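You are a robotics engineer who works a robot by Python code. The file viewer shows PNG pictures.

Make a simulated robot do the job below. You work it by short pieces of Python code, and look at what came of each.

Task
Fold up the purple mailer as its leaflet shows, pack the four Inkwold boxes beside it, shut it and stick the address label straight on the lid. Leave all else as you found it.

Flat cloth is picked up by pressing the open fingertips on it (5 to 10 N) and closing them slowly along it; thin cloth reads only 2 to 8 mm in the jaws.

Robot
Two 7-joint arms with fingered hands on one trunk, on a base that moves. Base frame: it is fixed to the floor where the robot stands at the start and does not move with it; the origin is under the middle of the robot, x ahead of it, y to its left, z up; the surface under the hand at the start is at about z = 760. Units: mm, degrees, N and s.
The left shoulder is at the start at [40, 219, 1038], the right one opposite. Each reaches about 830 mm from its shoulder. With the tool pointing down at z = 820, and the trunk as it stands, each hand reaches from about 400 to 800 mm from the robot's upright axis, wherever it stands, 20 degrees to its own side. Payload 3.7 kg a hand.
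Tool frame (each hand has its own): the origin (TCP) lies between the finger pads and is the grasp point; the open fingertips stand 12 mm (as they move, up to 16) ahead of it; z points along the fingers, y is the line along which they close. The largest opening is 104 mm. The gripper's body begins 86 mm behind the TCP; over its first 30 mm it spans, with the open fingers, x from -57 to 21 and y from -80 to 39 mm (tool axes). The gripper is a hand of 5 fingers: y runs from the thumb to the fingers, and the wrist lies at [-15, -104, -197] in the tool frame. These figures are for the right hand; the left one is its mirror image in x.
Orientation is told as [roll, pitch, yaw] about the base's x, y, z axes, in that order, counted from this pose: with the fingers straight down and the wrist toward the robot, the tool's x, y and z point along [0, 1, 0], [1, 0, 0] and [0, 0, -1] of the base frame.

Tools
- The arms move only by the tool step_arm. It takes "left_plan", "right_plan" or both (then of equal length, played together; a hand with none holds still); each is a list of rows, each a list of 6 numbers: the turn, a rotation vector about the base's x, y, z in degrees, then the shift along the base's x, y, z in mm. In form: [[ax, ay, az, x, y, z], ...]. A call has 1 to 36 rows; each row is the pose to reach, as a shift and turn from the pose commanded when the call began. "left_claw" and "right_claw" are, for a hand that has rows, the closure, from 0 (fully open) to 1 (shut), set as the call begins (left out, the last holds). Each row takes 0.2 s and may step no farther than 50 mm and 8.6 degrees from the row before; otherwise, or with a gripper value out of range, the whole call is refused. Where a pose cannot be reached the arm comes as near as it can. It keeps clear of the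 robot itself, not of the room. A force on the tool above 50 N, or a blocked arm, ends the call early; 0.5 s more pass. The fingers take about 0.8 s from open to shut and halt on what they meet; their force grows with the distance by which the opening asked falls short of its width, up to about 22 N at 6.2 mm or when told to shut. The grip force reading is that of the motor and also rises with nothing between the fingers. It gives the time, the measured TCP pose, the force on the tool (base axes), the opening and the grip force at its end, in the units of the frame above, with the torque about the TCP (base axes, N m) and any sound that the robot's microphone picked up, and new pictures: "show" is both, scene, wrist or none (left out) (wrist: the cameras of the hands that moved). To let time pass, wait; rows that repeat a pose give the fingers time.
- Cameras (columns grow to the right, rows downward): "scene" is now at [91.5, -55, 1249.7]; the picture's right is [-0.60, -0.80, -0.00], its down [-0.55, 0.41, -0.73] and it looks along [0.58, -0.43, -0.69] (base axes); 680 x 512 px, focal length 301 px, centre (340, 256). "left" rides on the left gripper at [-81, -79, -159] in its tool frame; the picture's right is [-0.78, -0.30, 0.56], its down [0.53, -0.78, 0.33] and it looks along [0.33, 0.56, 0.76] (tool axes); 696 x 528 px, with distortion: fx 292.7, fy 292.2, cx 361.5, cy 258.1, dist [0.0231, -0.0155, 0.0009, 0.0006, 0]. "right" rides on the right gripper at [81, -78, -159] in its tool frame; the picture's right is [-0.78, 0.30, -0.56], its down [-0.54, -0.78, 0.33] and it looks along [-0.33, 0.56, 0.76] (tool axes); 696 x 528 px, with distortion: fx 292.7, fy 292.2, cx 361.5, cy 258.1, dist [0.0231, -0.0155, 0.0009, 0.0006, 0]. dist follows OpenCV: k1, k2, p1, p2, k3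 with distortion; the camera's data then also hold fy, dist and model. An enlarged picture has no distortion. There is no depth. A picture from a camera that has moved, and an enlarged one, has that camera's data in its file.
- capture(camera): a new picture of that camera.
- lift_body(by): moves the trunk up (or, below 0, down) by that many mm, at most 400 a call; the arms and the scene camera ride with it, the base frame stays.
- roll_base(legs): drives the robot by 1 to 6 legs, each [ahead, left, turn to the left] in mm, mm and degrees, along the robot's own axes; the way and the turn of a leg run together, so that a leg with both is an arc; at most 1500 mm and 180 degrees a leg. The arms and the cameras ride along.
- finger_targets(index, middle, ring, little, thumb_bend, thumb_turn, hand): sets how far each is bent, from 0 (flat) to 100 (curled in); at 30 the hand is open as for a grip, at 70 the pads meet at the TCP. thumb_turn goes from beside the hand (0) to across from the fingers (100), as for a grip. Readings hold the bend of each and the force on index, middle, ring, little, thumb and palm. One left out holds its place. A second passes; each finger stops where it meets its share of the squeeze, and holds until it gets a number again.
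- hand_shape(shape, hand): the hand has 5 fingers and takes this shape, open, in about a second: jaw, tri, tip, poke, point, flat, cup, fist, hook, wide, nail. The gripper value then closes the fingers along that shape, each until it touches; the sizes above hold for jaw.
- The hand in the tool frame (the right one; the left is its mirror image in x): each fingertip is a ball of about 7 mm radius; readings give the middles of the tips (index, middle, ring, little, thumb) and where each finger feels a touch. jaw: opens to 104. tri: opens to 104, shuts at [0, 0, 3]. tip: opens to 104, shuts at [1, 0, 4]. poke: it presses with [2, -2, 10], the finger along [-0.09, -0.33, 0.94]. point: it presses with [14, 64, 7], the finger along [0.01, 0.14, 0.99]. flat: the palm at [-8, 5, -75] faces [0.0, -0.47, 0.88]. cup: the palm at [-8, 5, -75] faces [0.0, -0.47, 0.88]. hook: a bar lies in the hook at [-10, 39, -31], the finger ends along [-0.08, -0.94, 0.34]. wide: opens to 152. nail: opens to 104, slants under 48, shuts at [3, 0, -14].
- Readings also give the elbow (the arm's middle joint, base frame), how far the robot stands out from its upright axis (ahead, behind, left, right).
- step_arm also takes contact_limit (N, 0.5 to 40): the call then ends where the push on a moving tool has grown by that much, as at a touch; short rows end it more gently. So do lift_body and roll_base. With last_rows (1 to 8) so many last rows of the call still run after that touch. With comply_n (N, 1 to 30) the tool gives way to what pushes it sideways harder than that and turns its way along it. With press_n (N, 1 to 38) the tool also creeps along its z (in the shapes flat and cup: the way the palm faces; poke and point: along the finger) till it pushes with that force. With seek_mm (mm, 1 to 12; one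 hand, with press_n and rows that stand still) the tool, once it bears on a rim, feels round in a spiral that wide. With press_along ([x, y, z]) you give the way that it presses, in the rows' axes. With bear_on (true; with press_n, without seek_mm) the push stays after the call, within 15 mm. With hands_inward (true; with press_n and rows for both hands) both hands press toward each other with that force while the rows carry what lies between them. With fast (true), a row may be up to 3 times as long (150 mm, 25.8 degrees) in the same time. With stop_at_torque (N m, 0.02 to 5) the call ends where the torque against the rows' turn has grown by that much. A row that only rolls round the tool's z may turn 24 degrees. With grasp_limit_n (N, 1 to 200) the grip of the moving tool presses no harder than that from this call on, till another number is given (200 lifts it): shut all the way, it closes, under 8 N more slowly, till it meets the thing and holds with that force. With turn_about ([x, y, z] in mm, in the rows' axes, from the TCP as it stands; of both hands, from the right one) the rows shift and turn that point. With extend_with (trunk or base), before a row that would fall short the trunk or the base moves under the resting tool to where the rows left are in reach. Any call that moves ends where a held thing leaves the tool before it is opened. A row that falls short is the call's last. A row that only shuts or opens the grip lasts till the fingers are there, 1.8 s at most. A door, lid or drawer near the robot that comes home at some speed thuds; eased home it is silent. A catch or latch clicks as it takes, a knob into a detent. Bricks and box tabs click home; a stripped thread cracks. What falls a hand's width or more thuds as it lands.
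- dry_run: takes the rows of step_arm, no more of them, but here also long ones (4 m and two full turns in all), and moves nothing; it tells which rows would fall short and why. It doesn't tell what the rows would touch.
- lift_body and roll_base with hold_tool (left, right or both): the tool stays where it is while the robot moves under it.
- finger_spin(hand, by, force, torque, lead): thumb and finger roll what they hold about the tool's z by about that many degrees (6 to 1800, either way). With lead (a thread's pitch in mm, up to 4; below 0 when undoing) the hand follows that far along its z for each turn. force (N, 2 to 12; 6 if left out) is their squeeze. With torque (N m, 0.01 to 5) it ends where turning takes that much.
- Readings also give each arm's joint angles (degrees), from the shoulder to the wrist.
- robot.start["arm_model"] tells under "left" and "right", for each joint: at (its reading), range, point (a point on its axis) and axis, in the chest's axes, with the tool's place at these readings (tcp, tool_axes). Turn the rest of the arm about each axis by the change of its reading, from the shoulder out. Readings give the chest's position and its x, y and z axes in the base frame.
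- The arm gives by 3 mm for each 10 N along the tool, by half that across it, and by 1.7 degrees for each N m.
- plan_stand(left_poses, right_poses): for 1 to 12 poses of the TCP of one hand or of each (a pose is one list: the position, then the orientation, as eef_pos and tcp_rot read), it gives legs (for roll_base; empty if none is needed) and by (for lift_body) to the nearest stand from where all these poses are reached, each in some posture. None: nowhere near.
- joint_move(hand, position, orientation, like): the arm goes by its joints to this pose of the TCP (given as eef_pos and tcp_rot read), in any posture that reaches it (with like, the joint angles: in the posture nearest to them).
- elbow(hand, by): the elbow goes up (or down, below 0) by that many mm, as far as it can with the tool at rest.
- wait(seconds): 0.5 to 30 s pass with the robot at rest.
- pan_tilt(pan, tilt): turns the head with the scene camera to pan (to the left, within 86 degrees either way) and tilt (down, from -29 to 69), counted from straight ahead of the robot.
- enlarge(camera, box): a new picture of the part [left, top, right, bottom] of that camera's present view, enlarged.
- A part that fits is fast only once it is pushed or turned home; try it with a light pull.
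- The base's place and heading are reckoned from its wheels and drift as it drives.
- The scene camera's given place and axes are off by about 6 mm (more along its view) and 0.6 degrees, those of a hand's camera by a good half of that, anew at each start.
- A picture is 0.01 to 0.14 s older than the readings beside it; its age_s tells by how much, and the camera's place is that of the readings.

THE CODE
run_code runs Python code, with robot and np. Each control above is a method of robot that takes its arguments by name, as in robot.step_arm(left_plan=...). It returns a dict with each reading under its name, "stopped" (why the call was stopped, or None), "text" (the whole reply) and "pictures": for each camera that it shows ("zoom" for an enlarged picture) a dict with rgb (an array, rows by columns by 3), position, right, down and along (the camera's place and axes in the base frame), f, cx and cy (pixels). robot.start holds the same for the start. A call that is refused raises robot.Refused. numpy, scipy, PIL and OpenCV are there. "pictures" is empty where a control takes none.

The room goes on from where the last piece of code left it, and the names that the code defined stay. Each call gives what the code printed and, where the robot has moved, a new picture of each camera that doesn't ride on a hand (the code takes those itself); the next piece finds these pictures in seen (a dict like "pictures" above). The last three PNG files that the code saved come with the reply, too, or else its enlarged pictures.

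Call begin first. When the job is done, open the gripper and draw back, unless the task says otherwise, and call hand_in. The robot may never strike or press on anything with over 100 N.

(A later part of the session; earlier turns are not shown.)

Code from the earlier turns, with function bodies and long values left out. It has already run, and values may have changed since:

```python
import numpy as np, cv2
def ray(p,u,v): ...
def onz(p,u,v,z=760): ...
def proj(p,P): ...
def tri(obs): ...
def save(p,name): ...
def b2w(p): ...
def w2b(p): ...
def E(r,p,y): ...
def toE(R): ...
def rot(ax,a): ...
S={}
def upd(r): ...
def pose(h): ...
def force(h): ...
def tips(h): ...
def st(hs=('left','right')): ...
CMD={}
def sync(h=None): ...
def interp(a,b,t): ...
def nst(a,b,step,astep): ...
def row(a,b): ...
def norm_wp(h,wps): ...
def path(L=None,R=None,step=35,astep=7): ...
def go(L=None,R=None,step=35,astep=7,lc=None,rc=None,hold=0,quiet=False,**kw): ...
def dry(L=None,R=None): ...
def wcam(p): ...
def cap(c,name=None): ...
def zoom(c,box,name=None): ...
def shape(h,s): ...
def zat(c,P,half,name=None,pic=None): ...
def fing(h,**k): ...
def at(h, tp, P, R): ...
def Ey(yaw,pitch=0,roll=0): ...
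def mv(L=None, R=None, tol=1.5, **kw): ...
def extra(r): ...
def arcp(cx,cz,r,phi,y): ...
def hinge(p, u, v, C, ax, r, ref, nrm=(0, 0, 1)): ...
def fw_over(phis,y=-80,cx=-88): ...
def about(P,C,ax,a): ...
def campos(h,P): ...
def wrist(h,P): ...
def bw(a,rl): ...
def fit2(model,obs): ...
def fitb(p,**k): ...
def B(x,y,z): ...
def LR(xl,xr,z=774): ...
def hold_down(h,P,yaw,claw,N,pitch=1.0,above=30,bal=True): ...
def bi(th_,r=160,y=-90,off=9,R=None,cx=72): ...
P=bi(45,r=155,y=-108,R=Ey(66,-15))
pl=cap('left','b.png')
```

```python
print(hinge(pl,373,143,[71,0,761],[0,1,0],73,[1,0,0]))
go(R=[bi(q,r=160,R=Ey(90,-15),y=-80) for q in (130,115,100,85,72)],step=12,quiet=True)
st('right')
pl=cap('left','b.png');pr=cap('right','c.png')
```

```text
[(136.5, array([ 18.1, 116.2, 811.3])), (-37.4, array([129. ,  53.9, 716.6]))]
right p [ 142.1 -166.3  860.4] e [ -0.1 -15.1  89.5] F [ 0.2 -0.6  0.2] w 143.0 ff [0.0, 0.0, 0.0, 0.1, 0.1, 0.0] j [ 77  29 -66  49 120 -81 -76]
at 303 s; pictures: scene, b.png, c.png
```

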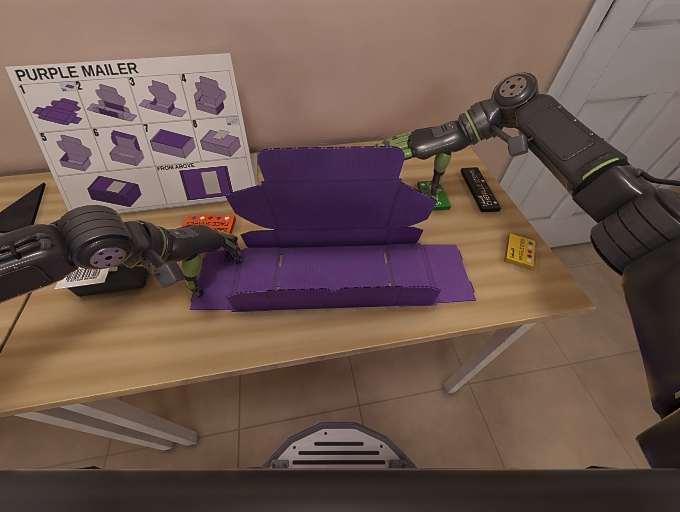

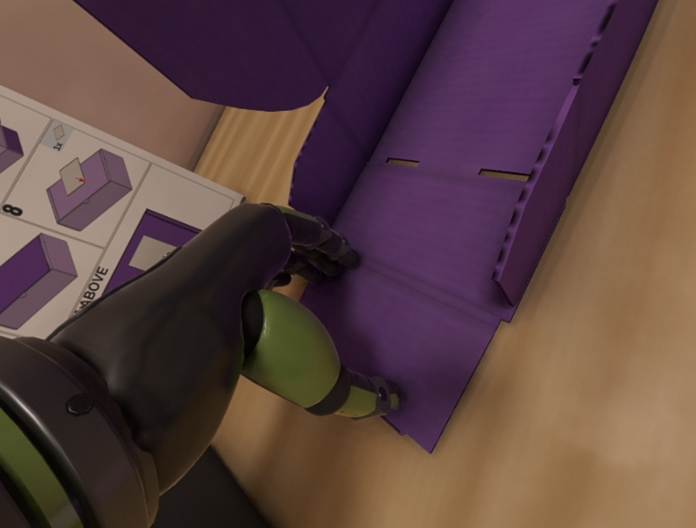

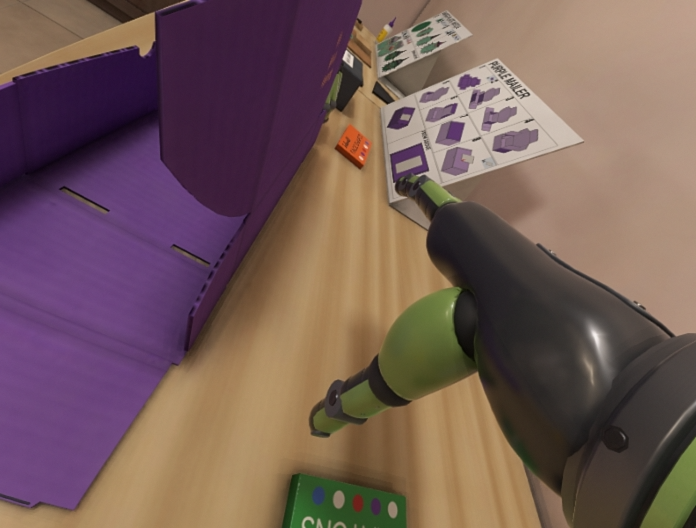

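```python
print(hinge(pl,328,87,[71,0,761],[0,1,0],73,[1,0,0]))
print(hinge(pr,247,214,[73,0,761],[0,1,0],73,[1,0,0]))
mv(R=([60,-330,900],Ey(75,-10)),quiet=True)
pr=cap('right','a.png');zs2=zoom('scene',[170,100,520,360],'b.png')
```

```text
[(98.0, array([ 60.9,  91.9, 833.3])), (25.8, array([136.7,  48.9, 792.8]))]
[(107.6, array([  50.9, -111.5,  830.6])), (-113.9, array([ 43.4,  30.5, 694.3]))]
at 306 s; pictures: scene, a.png, b.png
```

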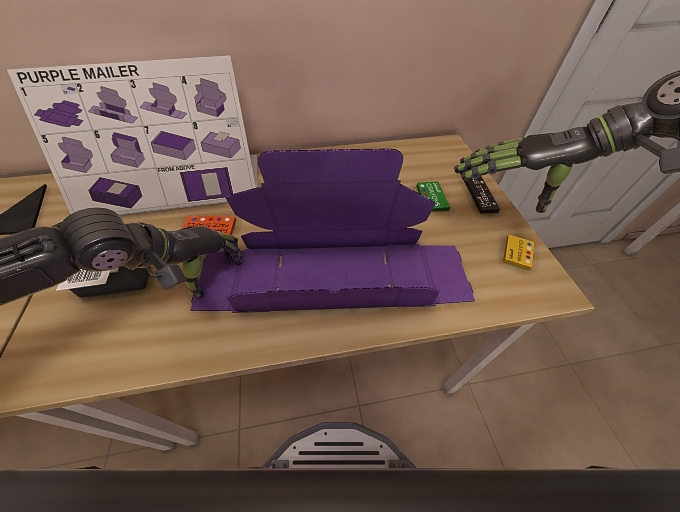

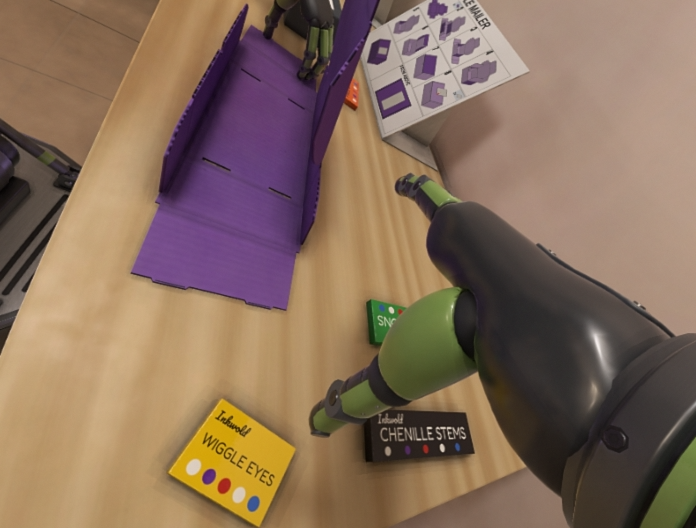

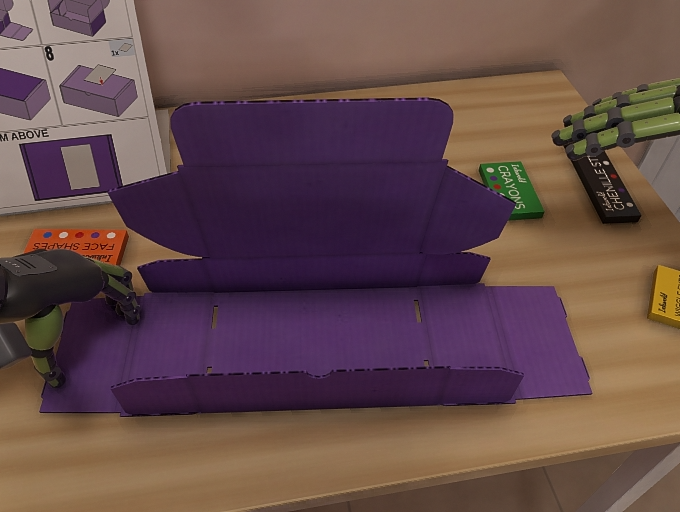

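```python
for n,(u,v,r_) in dict(lcL=(203,257,73),lcR=(421,253,73),lfL=(182,164,216),lfR=(448,164,216),dR=(514,203,200),dL=(109,190,200)).items(): print(n,hinge(zs2,u,v,[72,0,761],[0,1,0],r_,[1,0,0])[0])
mR=np.array(S['right_fingertips'][1])
def bp(th_,r=175,y=-150,R=Ey(55,-10),off=-9,cx=72):
    t=np.radians(th_)
    return at('right',mR,[cx+r*np.cos(t)+off*np.sin(t),y,761+r*np.sin(t)-off*np.cos(t)],R)
P=bp(125)
print(np.array(S['right_fingertips'])@P[1].T+P[0])
mv(R=[(P[0]+[0,-110,10],P[1]),P])
for a in (110,95,80,65):
    r=go(R=[bp(q) for q in (a+7,a)],step=10,quiet=True)
    print(a,tips('right')[1],force('right'),S['right_finger forces'],r['stopped'])
pl=cap('left','a.png')
go(R=[bp(q) for q in (80,95,112)],step=12,quiet=True)
pl2=cap('left','b.png');zs2=zoom('scene',[170,70,520,360],'c.png')
```

```text
lcL (101.7, array([ 57.2, 104.4, 832.5]))
lcR (101.8, array([  57.1, -113.6,  832.5]))
lfL (102.4, array([ 25.7,  93.1, 972. ]))
lfR (103.5, array([  21.5, -113.7,  971. ]))
dR (110.8, array([   1. , -166.5,  948. ]))
dL (105.6, array([ 18.2, 153.5, 953.6]))
[[ -60.84 -145.04  901.33]
 [ -35.75 -150.    899.19]
 [ -22.59 -169.39  900.97]
 [ -19.71 -201.37  909.44]
 [-136.9  -274.76  850.12]]
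right p [-103.  -225.9  861.1] e [ -0.1 -10.   54.8] F [-0.5  0.   0.5] w 143.0 ff [0.0, 0.0, 0.1, 0.0, 0.0, 0.0] j [ 58  87 -63 136  94 -41 -11]
110 [   3.32 -151.04  921.3 ] [-0.46 -0.77  0.3 ] [0.1, 0.0, 0.1, 0.0, 0.1, 0.1] None
95 [  48.23 -149.28  933.3 ] [-0.67  0.88  0.1 ] [0.1, 0.0, 0.1, 0.0, 0.0, 0.0] None
80 [  95.25 -150.31  933.9 ] [-0.2  -0.24 -0.7 ] [0.0, 0.0, 0.3, 0.1, 0.0, 0.0] None
65 [ 140.37 -150.18  922.1 ] [-0.04  0.44  0.2 ] [0.1, 0.0, 0.3, 0.0, 0.0, 0.0] None
at 319 s; pictures: scene, a.png, b.png, c.png
```

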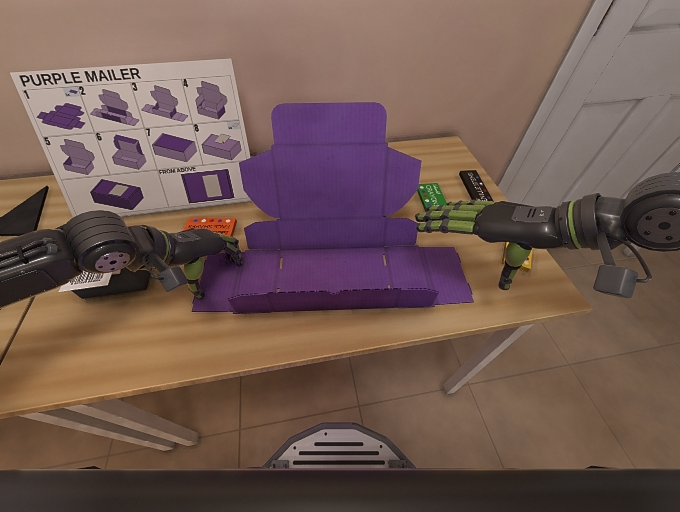

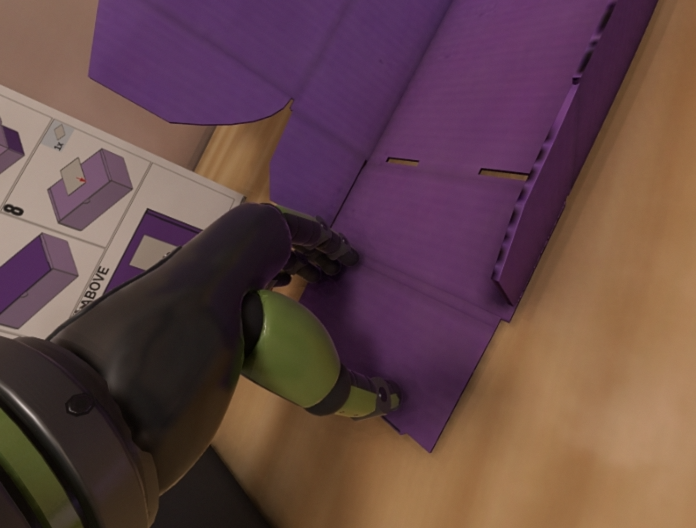

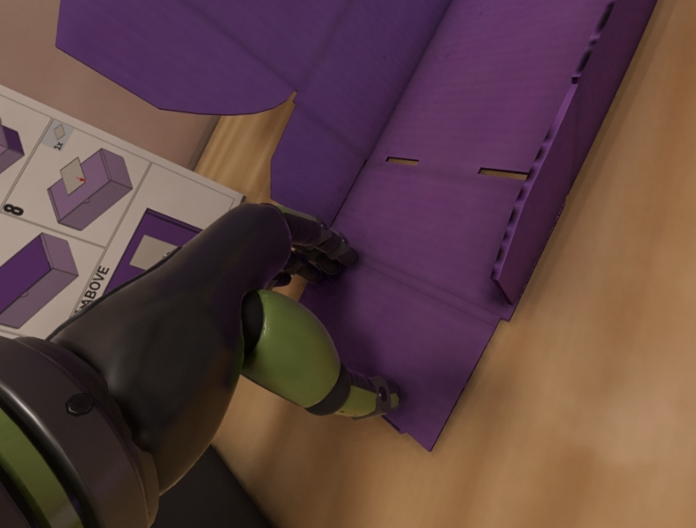

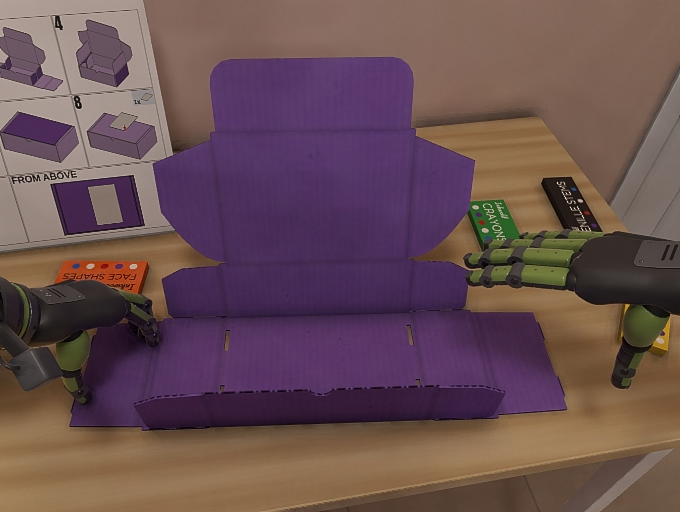

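```python
print(hinge(pl,293,99,[71,0,761],[0,1,0],73,[1,0,0])[0],hinge(pl2,296,92,[71,0,761],[0,1,0],73,[1,0,0])[0])
for n,(u,v,r_) in dict(lcL=(226,261,73),lcR=(410,258,73),lfL=(211,131,216),lfR=(415,128,216),dR=(475,160,200),dL=(153,161,200)).items(): print(n,hinge(zs2,u,v,[72,0,761],[0,1,0],r_,[1,0,0])[0])
```

```text
Traceback (most recent call last):
  File "code69", line 2, in <module>
    print(hinge(pl,293,99,[71,0,761],[0,1,0],73,[1,0,0])[0],hinge(pl2,296,92,[71,0,761],[0,1,0],73,[1,0,0])[0])
          ~~~~~~~~~~~~~~~~~~~~~~~~~~~~~~~~~~~~~~~~~~~~~~^^^
TypeError: 'NoneType' object is not subscriptable
at 319 s; pictures: none, as the robot has not moved
```

```python
for n,(u,v,r_) in dict(lcL=(226,261,73),lcR=(410,258,73),lfL=(211,131,216),lfR=(415,128,216),dR=(475,160,200),dL=(153,161,200)).items(): print(n,hinge(zs2,u,v,[72,0,761],[0,1,0],r_,[1,0,0]))
print(tri([(pl2,296,92),(zs2,226,261)]),tri([(pl2,55,47),(zs2,153,161)]))
```

```text
lcL [(66.2, array([101.5,  99. , 827.8])), (24.7, array([138.3, 108.3, 791.6]))]
lcR [(67.0, array([ 100.5, -115.7,  828.2])), (23.8, array([ 138.8, -124.5,  790.5]))]
lfL [(65.5, array([161.6, 100.1, 957.5])), (51.7, array([206. , 110. , 930.4]))]
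lfR [(65.5, array([ 161.6, -113.1,  957.6])), (51.6, array([ 206. , -121.9,  930.4]))]
dR [(81.4, array([ 101.8, -164.6,  958.8])), (29.4, array([ 246.3, -213.4,  859. ]))]
dL [(78.8, array([110.7, 151.2, 957.2])), (32.7, array([240.3, 198. , 869.1]))]
(array([ 94.78,  97.53, 835.01]), [0.5313291208932587, 0.5313291208932422]) (array([134.06, 161.86, 943.03]), [2.807960461369423, 2.8079604613696167])
at 319 s; pictures: none, as the robot has not moved
```

```python
P=bi(55,r=155,y=-108,R=Ey(68,-15))
mv(R=[(CMD['right'][0]+[0,-90,0],None),(P[0]+[-35,-95,10],P[1]),(P[0]+[-35,-85,0],P[1])],quiet=True)
go(R=P,step=8,contact_limit=4,quiet=True); sync('right')
def bw_over(amax):
    go(R=[bi(a,r=160,R=Ey(yw,-15),y=y) for a,yw,y in ((72,78,-95),(88,86,-80),(104,90,-72),(116,92,-72),(amax,92,-72))],step=8,quiet=True,hold=2)
    print(tips('right')[0],force('right'),S['right_finger forces'])
    pl=cap('left','a.png')
    go(R=[bi(q,r=160,R=Ey(88,-15),y=-80) for q in (115,100,85,72)],step=10,quiet=True)
    return pl
pl=bw_over(128)
pl2=cap('left','b.png');zs2=zoom('scene',[170,70,520,360],'c.png')
```

```text
[-24.69 -73.92 897.42] [-0.05  1.39  0.7 ] [1.0, 0.0, 0.0, 0.0, 0.0, 0.1]
at 336 s; pictures: scene, a.png, b.png, c.png
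```

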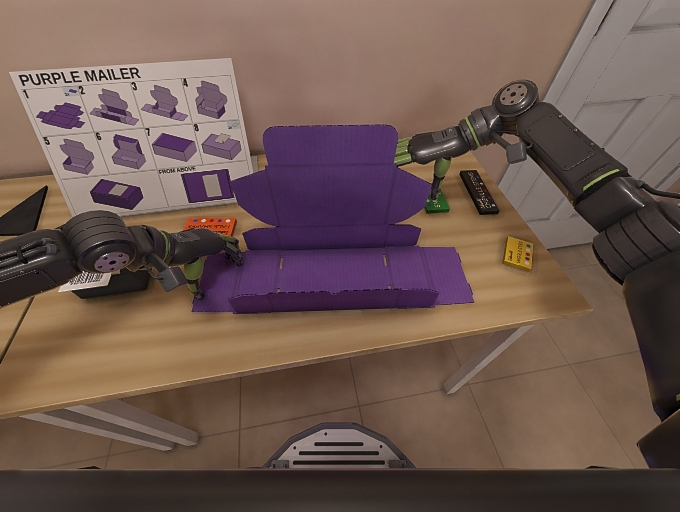

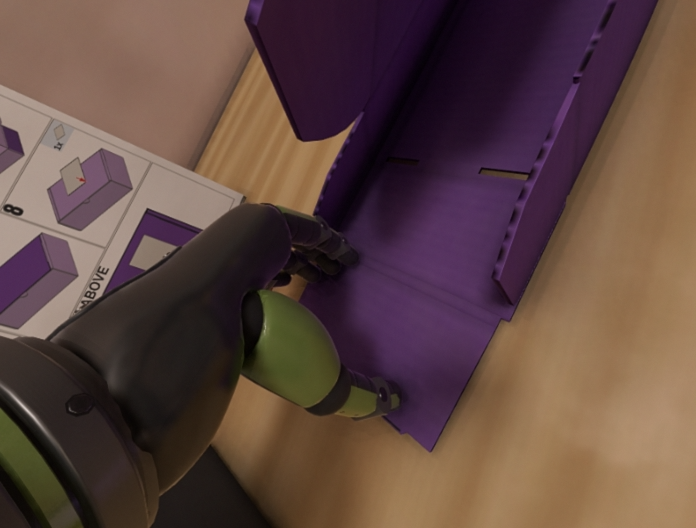

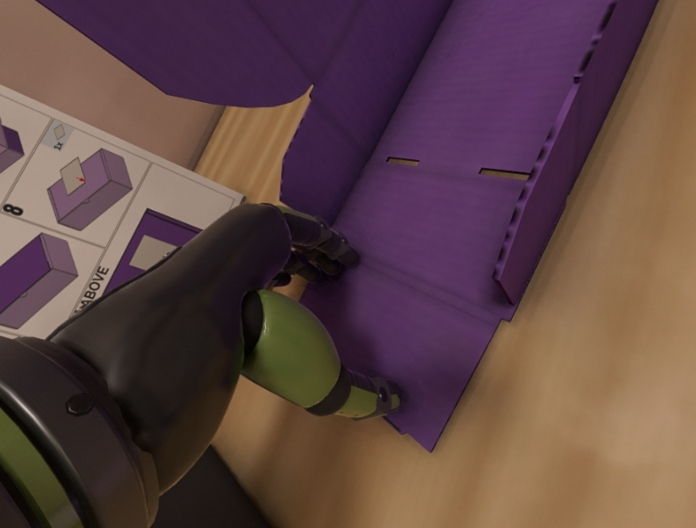

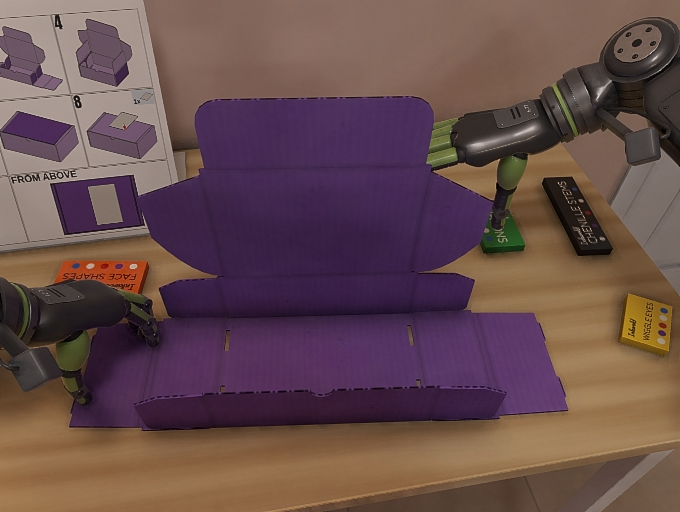

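```python
for n,(u,v,r_) in dict(lcL=(220,276,73),lcR=(415,273,73),lfL=(199,169,216),lfR=(432,167,216),dR=(494,204,200),dL=(138,197,200)).items(): print(n,hinge(zs2,u,v,[72,0,761],[0,1,0],r_,[1,0,0])[0])
print(tri([(pl2,313,85),(zs2,220,276)]),tri([(pl2,283,165),(zs2,159,288)]),tri([(pl2,495,279),(zs2,136,404)]),tri([(pl2,575,84),(zs2,203,393)]))
print(onz(zs2,224,318,762),onz(zs2,412,314,762),onz(pl2,366,160,762))
BC,BA,e=fitb(zs2,Lf=(70,427),Rb=(535,313),Rf=(568,410));print(BC,BA,e)
```

```text
lcL (90.3, array([ 71.7, 102. , 834. ]))
lcR (90.9, array([  70.8, -116.6,  834. ]))
lfL (91.0, array([ 68.1,  96.9, 977. ]))
lfR (91.6, array([  65.9, -113.7,  976.9]))
dR (100.3, array([  36.2, -168.5,  957.8]))
dL (95.9, array([ 51.5, 153.3, 959.9]))
(array([ 63.94,  99.99, 842.53]), [0.38099181878791466, 0.3809918187880659]) (array([ 42.09, 160.77, 846.75]), [1.1970317866986158, 1.1970317866987192]) (array([-81.81, 171.7 , 814.33]), [2.7934772485609574, 2.79347724856094]) (array([-83.18, 101.97, 835.19]), [2.1179592216420398, 2.1179592216420047])
[ 69.79 108.82 762.  ] [  70.41 -121.77  762.  ] [ 75.45 102.58 762.  ]
[-2.88 -8.03] 0.735754783050191 1.2175690195942366
at 336 s; pictures: none, as the robot has not moved
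```

```python
mv(R=[(CMD['right'][0]+[0,-110,10],None),([60,-330,900],Ey(85,10))],quiet=True)
shape('right','point'); upd(robot.wait(seconds=1.5))
fing('right',index=0); upd(robot.wait(seconds=1.0)); print(S['right_fingertips'],S['right_bend'])
IX={'right':np.array(S['right_fingertips'][0])}
def earP(h,s,e,phi,yaw,pitch,r=52,z=778,off=9):
    t=np.radians(phi)
    q=np.array([75.*e,110.*s])+r*np.array([-e*np.sin(t),s*np.cos(t)])+off*np.array([e*np.cos(t),s*np.sin(t)])
    return at(h,IX[h],B(q[0],q[1],z),Ey(-s*yaw+BA,pitch))
back_sched=[(-8,100),(15,100),(30,98),(45,95),(60,90),(75,83),(90,75),(105,68),(120,62),(132,58),(142,55)]
W=[earP('right',-1,1,a,y,18) for a,y in back_sched]
for P in (W[0],W[6],W[-1]): print(np.array(S['right_fingertips'])@P[1].T+P[0],campos('right',P),wrist('right',P))
dry(R=[(W[0][0]+[0,-50,60],W[0][1])]+W)
pr=cap('right','a.png')
```

```text
[[11.7, 95.9, -24.2], [-10.0, -7.3, -57.7], [-25.4, -9.8, -61.3], [-37.1, -9.7, -67.7], [18.1, 30.5, -26.9]] [0.0, 100.0, 100.0, 100.0, 99.0, 87.0]
[[  90.32 -167.09  778.  ]
 [ 127.99 -249.31  841.75]
 [ 143.36 -247.68  845.95]
 [ 154.47 -243.46  852.  ]
 [  95.46 -228.57  800.78]] [  45.28 -301.56  959.94] [ 142.02 -296.44 1004.12]
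[[  21.64 -126.73  778.  ]
 [  21.04 -217.16  841.75]
 [  35.65 -222.18  845.95]
 [  47.5  -223.06  852.  ]
 [   0.32 -184.62  800.78]] [ -76.01 -229.57  959.94] [  13.83 -265.81 1004.12]
[[  33.96  -82.13  778.  ]
 [   2.47 -166.9   841.75]
 [  14.48 -176.62  845.95]
 [  25.32 -181.5   852.  ]
 [  -5.87 -129.24  800.78]] [ -92.97 -145.37  959.94] [ -20.94 -210.15 1004.12]
every row is in reach
right fingertips at the last pose, as now bent (base frame): [[407.0, -609.0, 777.0], [336.0, -664.0, 842.0], [340.0, -679.0, 846.0], [347.0, -689.0, 851.0], [349.0, -628.0, 800.0]]
at 345 s; pictures: scene, a.png
```

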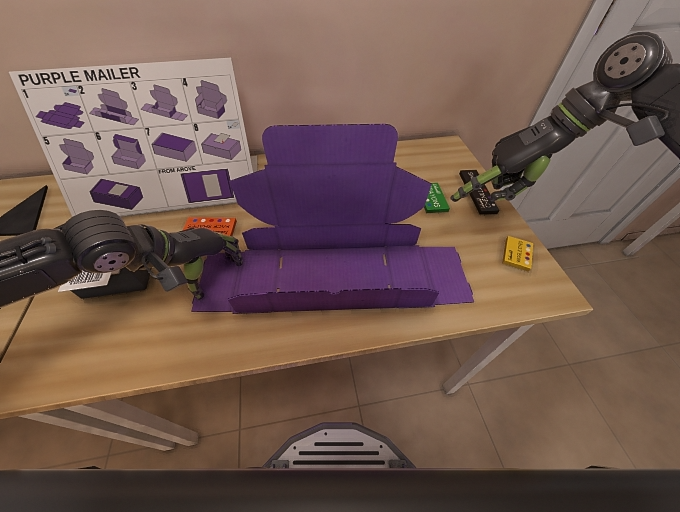

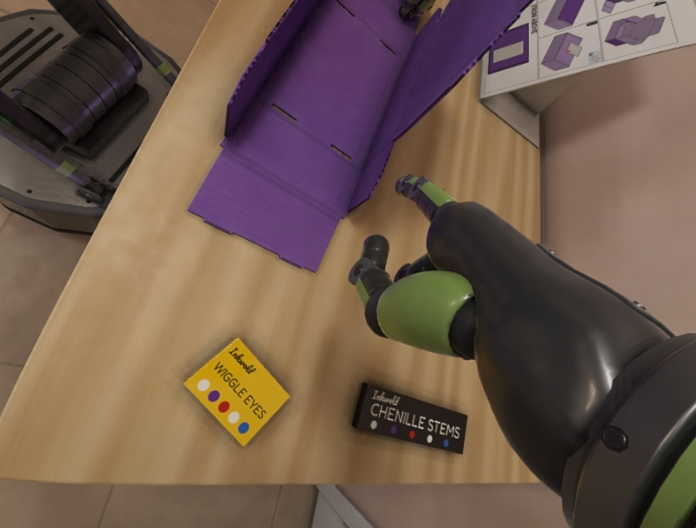

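```python
mv(R=[(W[0][0]+[0,-45,50],W[0][1]),(W[0][0]+[0,-35,0],W[0][1])],quiet=True)
go(R=W[0],step=6,contact_limit=3,quiet=True);sync('right')
for i in (3,6,8,10):
    j={3:1,6:4,8:7,10:9}[i]
    r=go(R=W[j:i+1],step=6,astep=4,quiet=True)
    print(back_sched[i],tips('right')[0],force('right'),S['right_finger forces'],r['stopped'])
    if i==6: cap('right','a.png')
    if r['stopped'] or np.linalg.norm(force('right'))>7: break
cap('right','b.png')
go(R=[W[8],W[6],(W[6][0]+[-5,-50,10],W[6][1])],step=10,quiet=True)
zs2=zoom('scene',[330,200,480,320],'c.png')
```

```text
(45, 95) [  48.16 -164.87  772.85] [ 1.43 -0.4  -0.8 ] [1.3, 0.0, 0.0, 0.1, 0.0, 0.0] None
(90, 75) [  16.9  -126.51  776.15] [ 0.48  0.18 -0.3 ] [0.5, 0.0, 0.1, 0.1, 0.1, 0.0] None
(120, 62) [ 20.08 -92.17 780.5 ] [-1.01 -0.28 -1.  ] [1.2, 0.0, 0.1, 0.0, 0.0, 0.0] None
(142, 55) [ 34.83 -78.42 778.5 ] [-2.14 -1.47  0.1 ] [3.8, 0.0, 0.1, 0.0, 0.0, 0.0] None
at 361 s; pictures: scene, a.png, b.png, c.png
```

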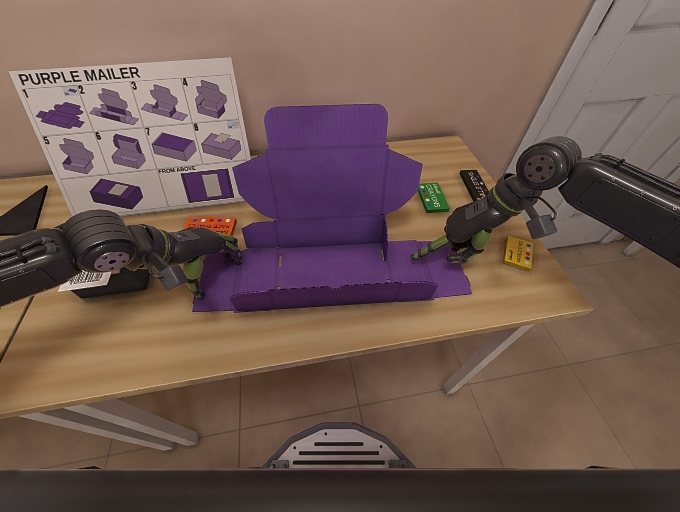

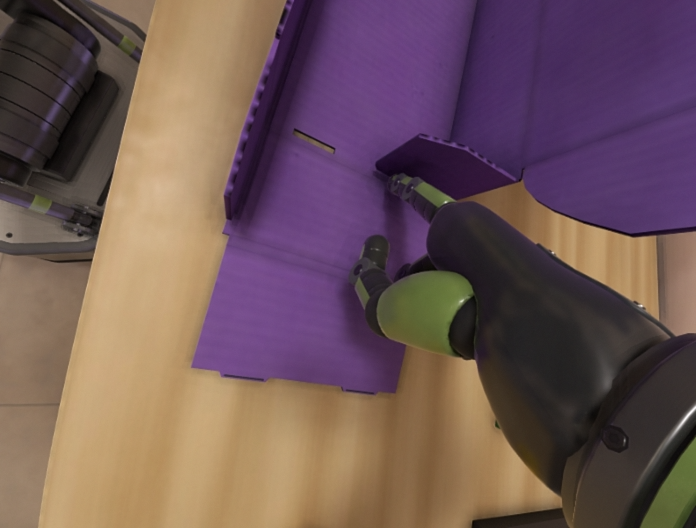

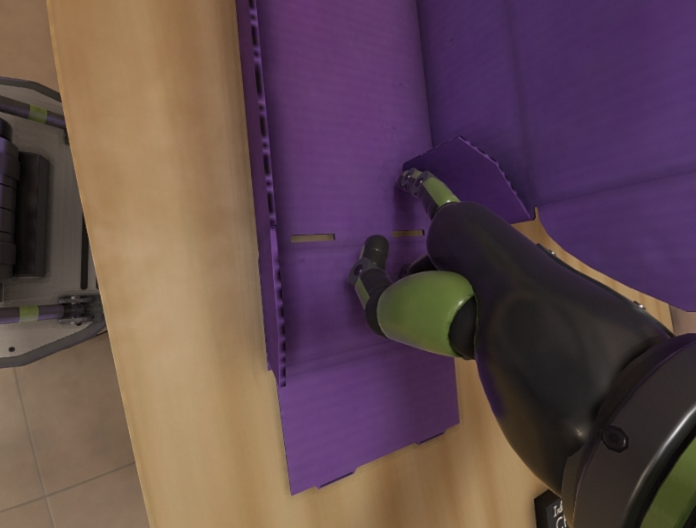

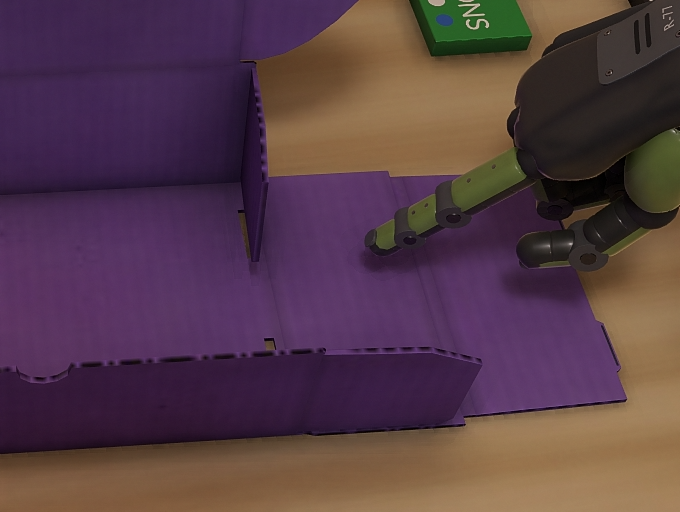

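```python
mv(R=([40,-330,900],Ey(75,0)),quiet=True)
zs2=zoom('scene',[170,70,520,360],'a.png')
ix=IX['right']
P=bi(55,r=155,y=-110,R=Ey(68,-15),cx=77)
print(np.array(S['right_fingertips'])@P[1].T+P[0])
mv(R=[(P[0]+[-35,-95,10],P[1]),(P[0]+[-35,-85,0],P[1])],quiet=True)
go(R=P,step=8,contact_limit=4,quiet=True); sync('right')
go(R=[bi(a,r=160,R=Ey(yw,-15),y=y,cx=77) for a,yw,y in ((72,80,-110),(85,90,-108),(95,92,-108))],step=8,hold=5)
zs3=zoom('scene',[170,70,520,360],'b.png')
go(R=[bi(a,r=160,R=Ey(85,-15),y=-110,cx=77) for a in (85,70)],step=8,quiet=True)
zs4=zoom('scene',[170,70,520,360],'c.png')
```

```text
[[ 173.26 -108.96  886.58]
 [ 152.81 -218.59  888.45]
 [ 164.63 -227.23  893.29]
 [ 176.1  -233.29  897.49]
 [ 143.42 -166.82  868.49]]
  >> left_touch: [[-7.0, 49.9, 10.5], [10.1, 47.7, 10.4], -, -, [-4.1, -56.1, 10.2]]
  >> right_touch: [[16.2, 98.9, -30.7], -, -, -, -]
right p [  86.3 -194.2  873.9] e [  0.1 -15.2  91.8] F [-0.1  0.1 -0.7] w 55.8 ff [0.4, 0.1, 0.0, 0.0, 0.1, 0.0] j [ 72  41 -62  68 120 -81 -70]
at 375 s; pictures: scene, a.png, b.png, c.png
```

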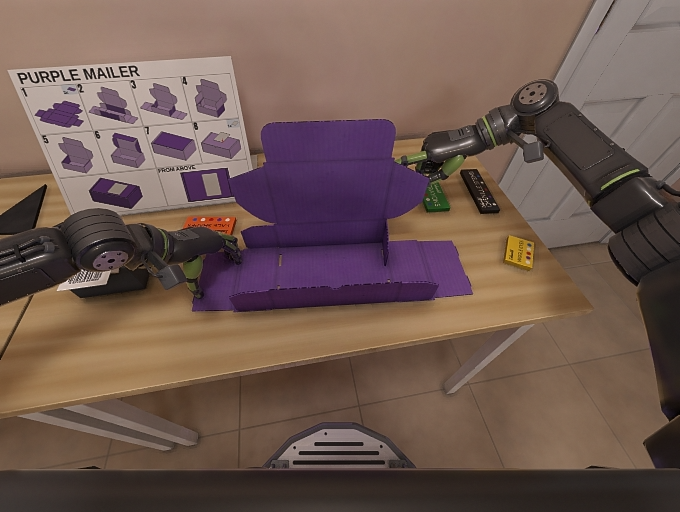

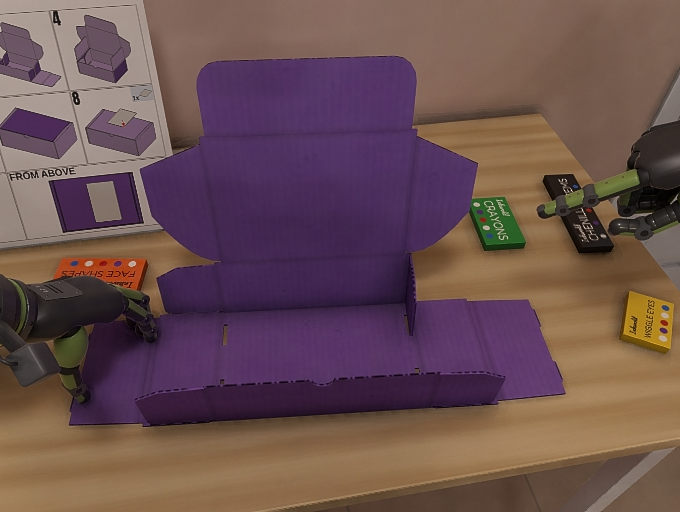

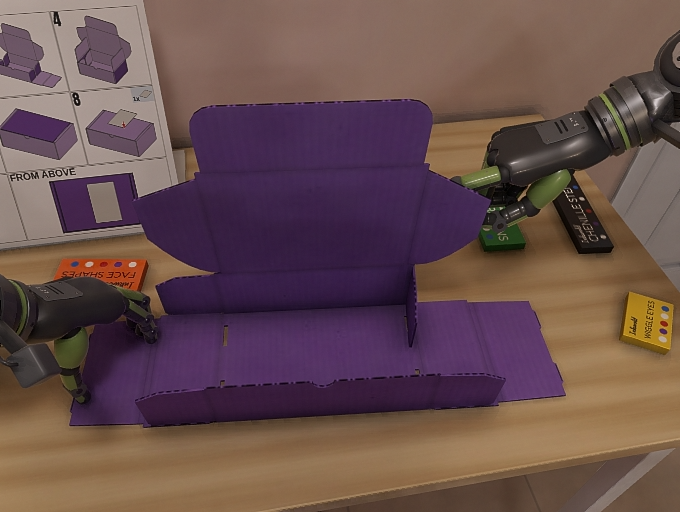

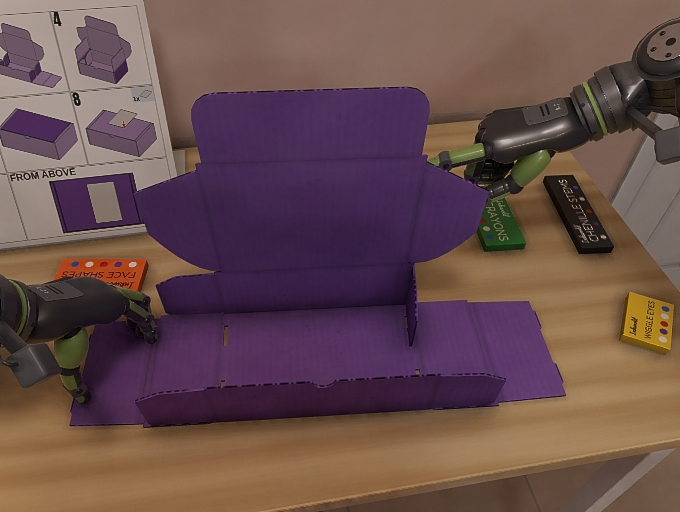

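```python
BC,BA,e=fitb(zs4,Lf=(70,425),Rb=(529,302),Rf=(565,396));print(BC,BA,e)
front_sched=[(-10,52),(15,52),(30,55),(45,58),(60,62),(75,68),(90,75),(105,82),(120,90),(132,96),(142,100)]
W=[earP('right',-1,-1,a,y,30) for a,y in front_sched]
for P in (W[0],W[6],W[-1]): print(np.array(S['right_fingertips'])@P[1].T+P[0],campos('right',P),wrist('right',P))
mv(R=[(CMD['right'][0]+[-10,-110,10],None),([0,-310,900],Ey(65,20))],quiet=True)
dry(R=[(W[0][0]+[-10,-30,80],W[0][1])]+W)
```

```text
[ 5.02 -6.17] 2.367536547411352 1.7045502449760193
[[ -81.71 -168.86  779.02]
 [-105.87 -241.19  858.61]
 [ -93.81 -248.73  864.56]
 [ -82.14 -254.6   868.47]
 [-118.61 -210.73  813.04]] [-186.   -196.77  981.69] [-110.02 -255.56 1027.6 ]
[[ -13.77 -125.61  779.02]
 [  -7.75 -201.63  858.61]
 [   6.3  -203.86  864.56]
 [  19.33 -204.71  868.47]
 [ -31.38 -178.57  813.04]] [ -98.86 -192.05  981.69] [  -5.96 -216.48 1027.6 ]
[[ -28.6   -82.09  779.02]
 [   8.99 -148.44  858.61]
 [  22.67 -144.53  864.56]
 [  34.83 -139.79  868.47]
 [ -22.17 -137.53  813.04]] [ -77.63 -178.27  981.69] [  16.89 -161.14 1027.6 ]
every row is in reach
right fingertips at the last pose, as now bent (base frame): [[351.0, -573.0, 779.0], [347.0, -649.0, 859.0], [361.0, -654.0, 865.0], [373.0, -657.0, 868.0], [326.0, -623.0, 813.0]]
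at 378 s; pictures: scene
```

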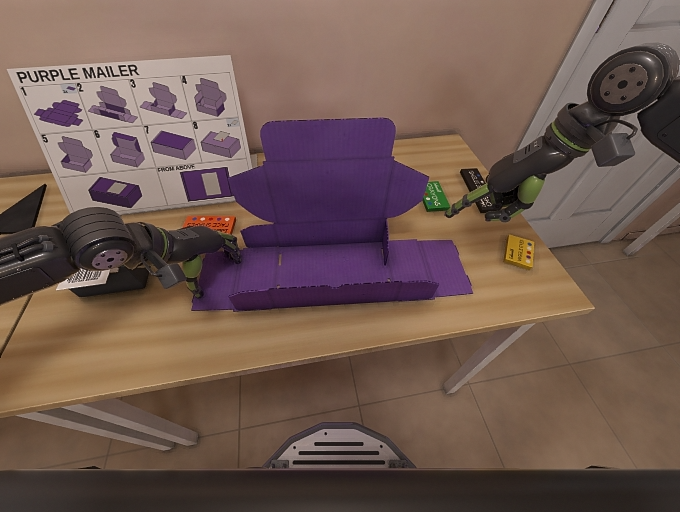

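```python
front_sched=[(-10,52),(15,52),(30,55),(45,58),(60,62),(75,66),(90,70),(105,75),(120,80),(132,83),(142,85)]
def do_ear(h,s,e,sched,pitch,pre):
    K=lambda w:{('L' if h=='left' else 'R'):w}
    W=[earP(h,s,e,a,y,pitch) for a,y in sched]
    mv(**K([(W[0][0]+pre+[0,0,80],W[0][1]),(W[0][0]+pre,W[0][1])]),quiet=True)
    r=go(**K(W[0]),step=6,contact_limit=3,quiet=True);sync(h)
    if r['stopped']: print('touch at entry'); return
    j=1
    for i in (3,6,8,len(W)-1):
        r=go(**K(W[j:i+1]),step=6,astep=4,quiet=True);j=i+1
        print(sched[i],tips(h)[0],force(h),S[h+'_finger forces'],r['stopped'])
        if r['stopped'] or np.linalg.norm(force(h))>7: break
    cap(h,'b.png')
    go(**K([W[8],W[6],(W[6][0]+[0,50*s,10],W[6][1])]),step=10,quiet=True)
do_ear('right',-1,-1,front_sched,25,np.array([-8,-25,0]))
zs2=zoom('scene',[330,200,480,320],'c.png')
```

```text
(45, 58) [ -25.07 -162.71  777.91] [-0.38  0.23  0.3 ] [0.7, 0.0, 0.0, 0.0, 0.1, 0.0] None
(90, 70) [  -2.4  -119.04  782.03] [ 0.34 -0.73 -0.2 ] [0.5, 0.0, 0.0, 0.1, 0.0, 0.0] None
(120, 80) [-16.24 -85.51 783.76] [2.69 0.99 0.4 ] [4.1, 0.0, 0.0, 0.0, 0.1, 0.0] None
(142, 85) [-30.68 -75.01 778.77] [2.04 0.7  0.1 ] [3.9, 0.0, 0.1, 0.0, 0.0, 0.0] None
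at 393 s; pictures: scene, b.png, c.png
```

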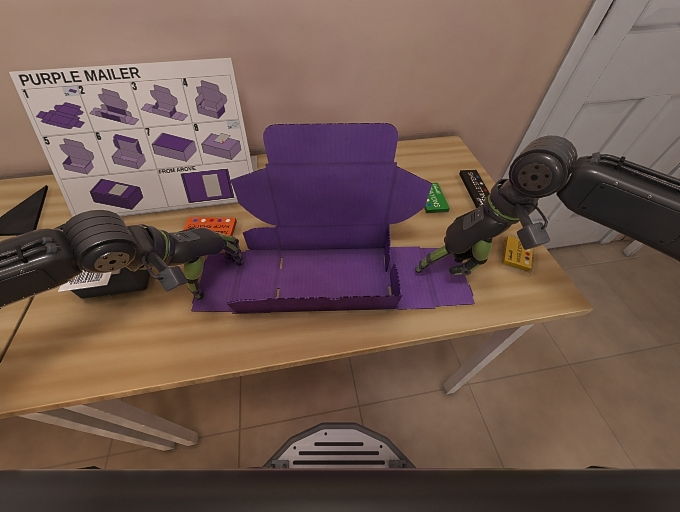

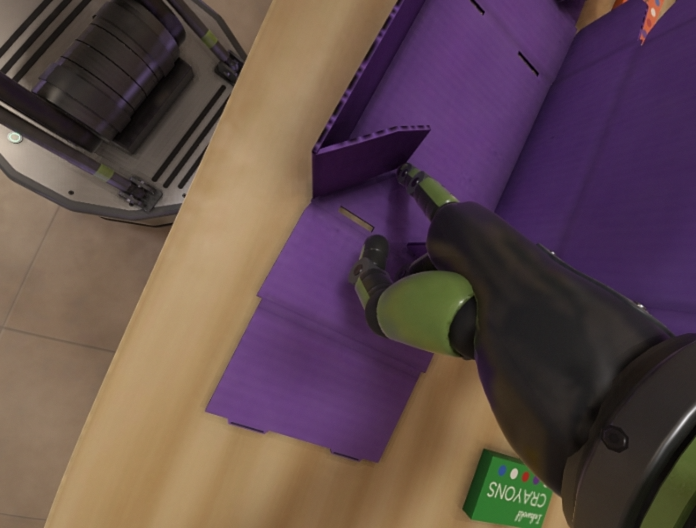

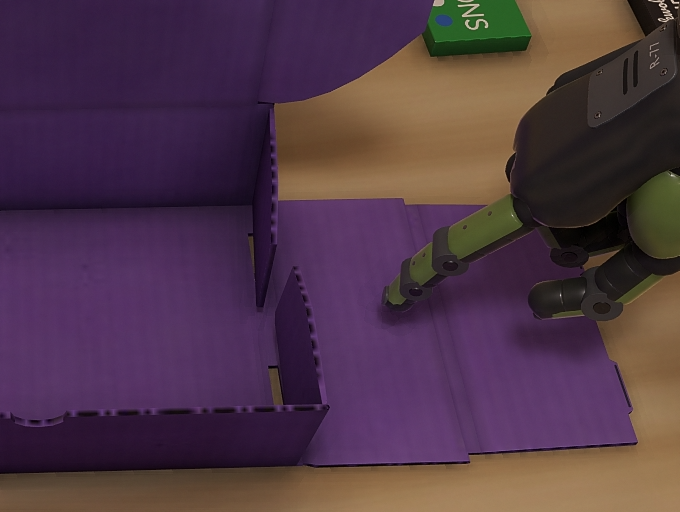

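```python
zs4=zoom('scene',[170,70,520,360],'a.png')
print(onz(zs2,636,443,762),onz(zs2,469,462,762),onz(zs2,403,199,762),onz(zs2,304,464,762))
print(onz(zs2,328,407,833),onz(zs2,272,104,833),onz(zs2,297,268,818),onz(zs2,275,245,830))
```

```text
[ -71.49 -272.98  762.  ] [ -79.01 -197.07  762.  ] [  70.96 -196.24  762.  ] [ -78.19 -124.69  762.  ]
[ -91.3  -121.74  833.  ] [  71.3  -120.26  833.  ] [ -12.87 -122.56  818.  ] [  -9.24 -111.88  830.  ]
at 393 s; pictures: a.png
```

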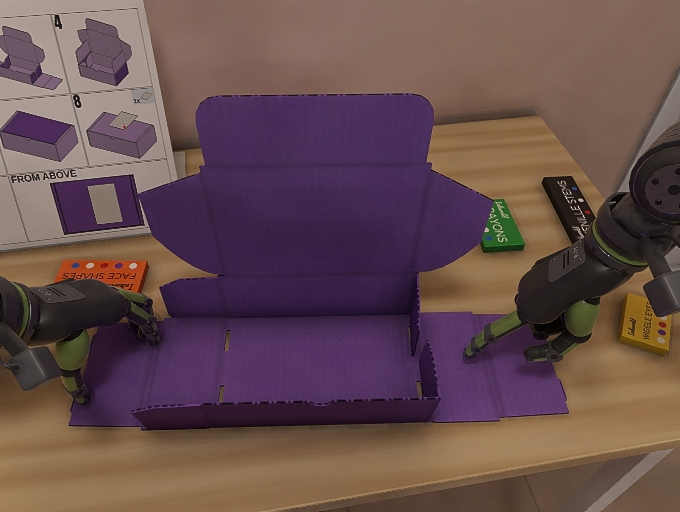

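```python
mv(R=([-30,-270,900],Ey(75,0)),quiet=True)
shape('right','jaw')
mv(R=[([-30,-200,900],Ey(80,0)),([-22,-30,890],Ey(85,0))],rc=0.3,quiet=True)
hold_down('right',[-22,-25,0],85,0.3,22,pitch=0,above=40)
sync('left')
go(L=(CMD['left'][0]+[0,0,60],None),quiet=True)
mv(L=([-10,290,900],Ey(-70,10)),quiet=True)
shape('left','point'); upd(robot.wait(seconds=1.5))
fing('left',index=0); upd(robot.wait(seconds=1.0)); print(S['left_fingertips'],S['left_bend'])
IX['left']=np.array(S['left_fingertips'][0])
pl=cap('left','a.png');zs4=zoom('scene',[170,70,520,360],'b.png')
```

```text
[3.9, 9.7, 0.1, 0.0, 9.4, 0.0] 0
right p [-19.2 -23.9 774.8] e [-0.5 -0.5 84.7] F [-3.8 -5.7 22.6] w 75.3 ff [3.9, 9.7, 0.1, 0.0, 9.4, 0.0] j [ 71  33 -83 102  87 -55 -22]
[[-20.95  20.34 770.73]
 [ -4.26  17.37 772.27]
 [ 12.61  16.59 775.32]
 [ 27.08  16.83 788.66]
 [-23.92 -69.98 771.89]]
[[-12.0, 95.0, -24.0], [9.8, -7.0, -56.6], [24.7, -9.9, -62.3], [36.7, -10.0, -66.9], [-17.0, 30.4, -27.5]] [0.0, 100.0, 100.0, 100.0, 99.0, 88.0]
at 416 s; pictures: scene, a.png, b.png
```

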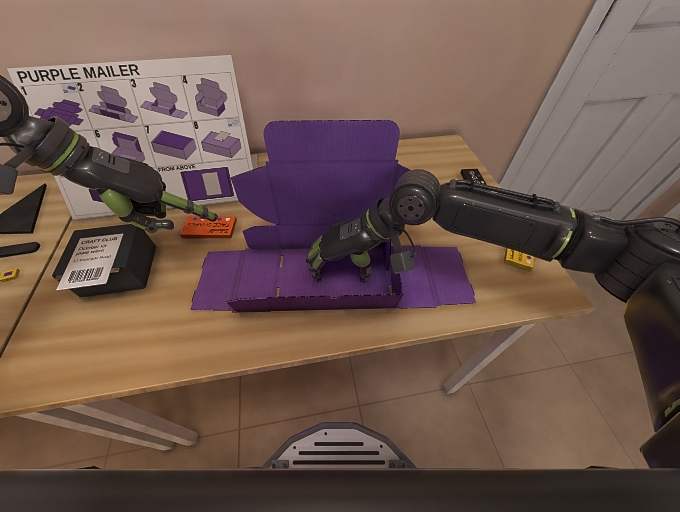

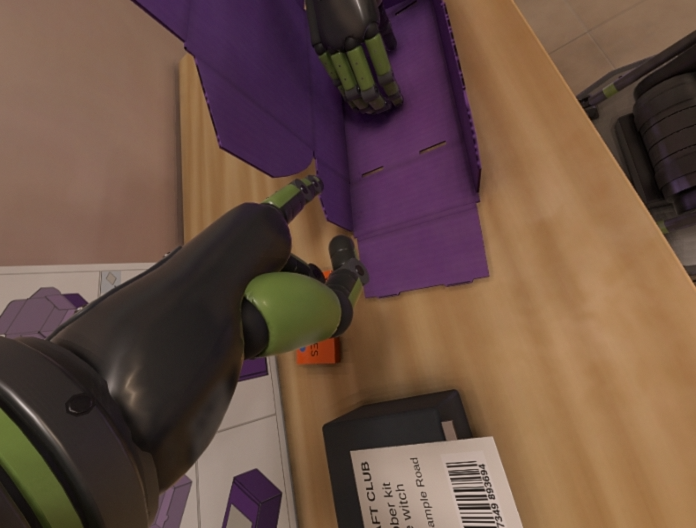

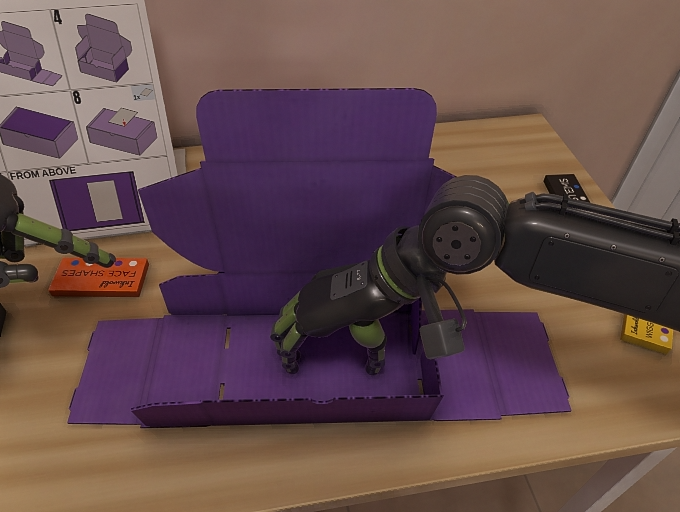

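```python
BC,BA,e=fitb(zs4,Lf=(68,423),Lb=(98,321),Rb=(538,312),Rf=(571,411));print(BC,BA,e)
print(fitb(pl,Lf=(490,277),Lb=(365,297)))
back_sched=[(-6,100),(15,100),(30,98),(45,95),(60,90),(75,83),(90,75),(105,68),(120,62),(132,58),(142,55)]
do_ear('left',1,1,back_sched,20,np.array([0,30,0]))
zs2=zoom('scene',[190,180,370,330],'c.png')
```

```text
[-3.29 -7.27] 0.17708528469426152 1.0023269141209425
(array([-8.94, -9.02]), np.float64(-0.7263039953573502), np.float64(2.087505877443604))
(45, 95) [ 41.77 142.67 781.15] [ 0.69  1.15 -0.1 ] [1.1, 0.0, 0.0, 0.0, 0.0, 0.0] None
(90, 75) [ 16.31 109.79 779.84] [-0.86  0.99 -0.6 ] [0.9, 0.0, 0.1, 0.1, 0.0, 0.1] None
(120, 62) [ 29.89  82.86 783.37] [-0.85  1.35 -0.5 ] [1.4, 0.0, 0.1, 0.0, 0.1, 0.0] None
(142, 55) [ 30.17  67.98 780.93] [-7.77  4.43  3.6 ] [9.7, 0.0, 0.0, 0.0, 0.0, 0.0] None
at 433 s; pictures: scene, b.png, c.png
```

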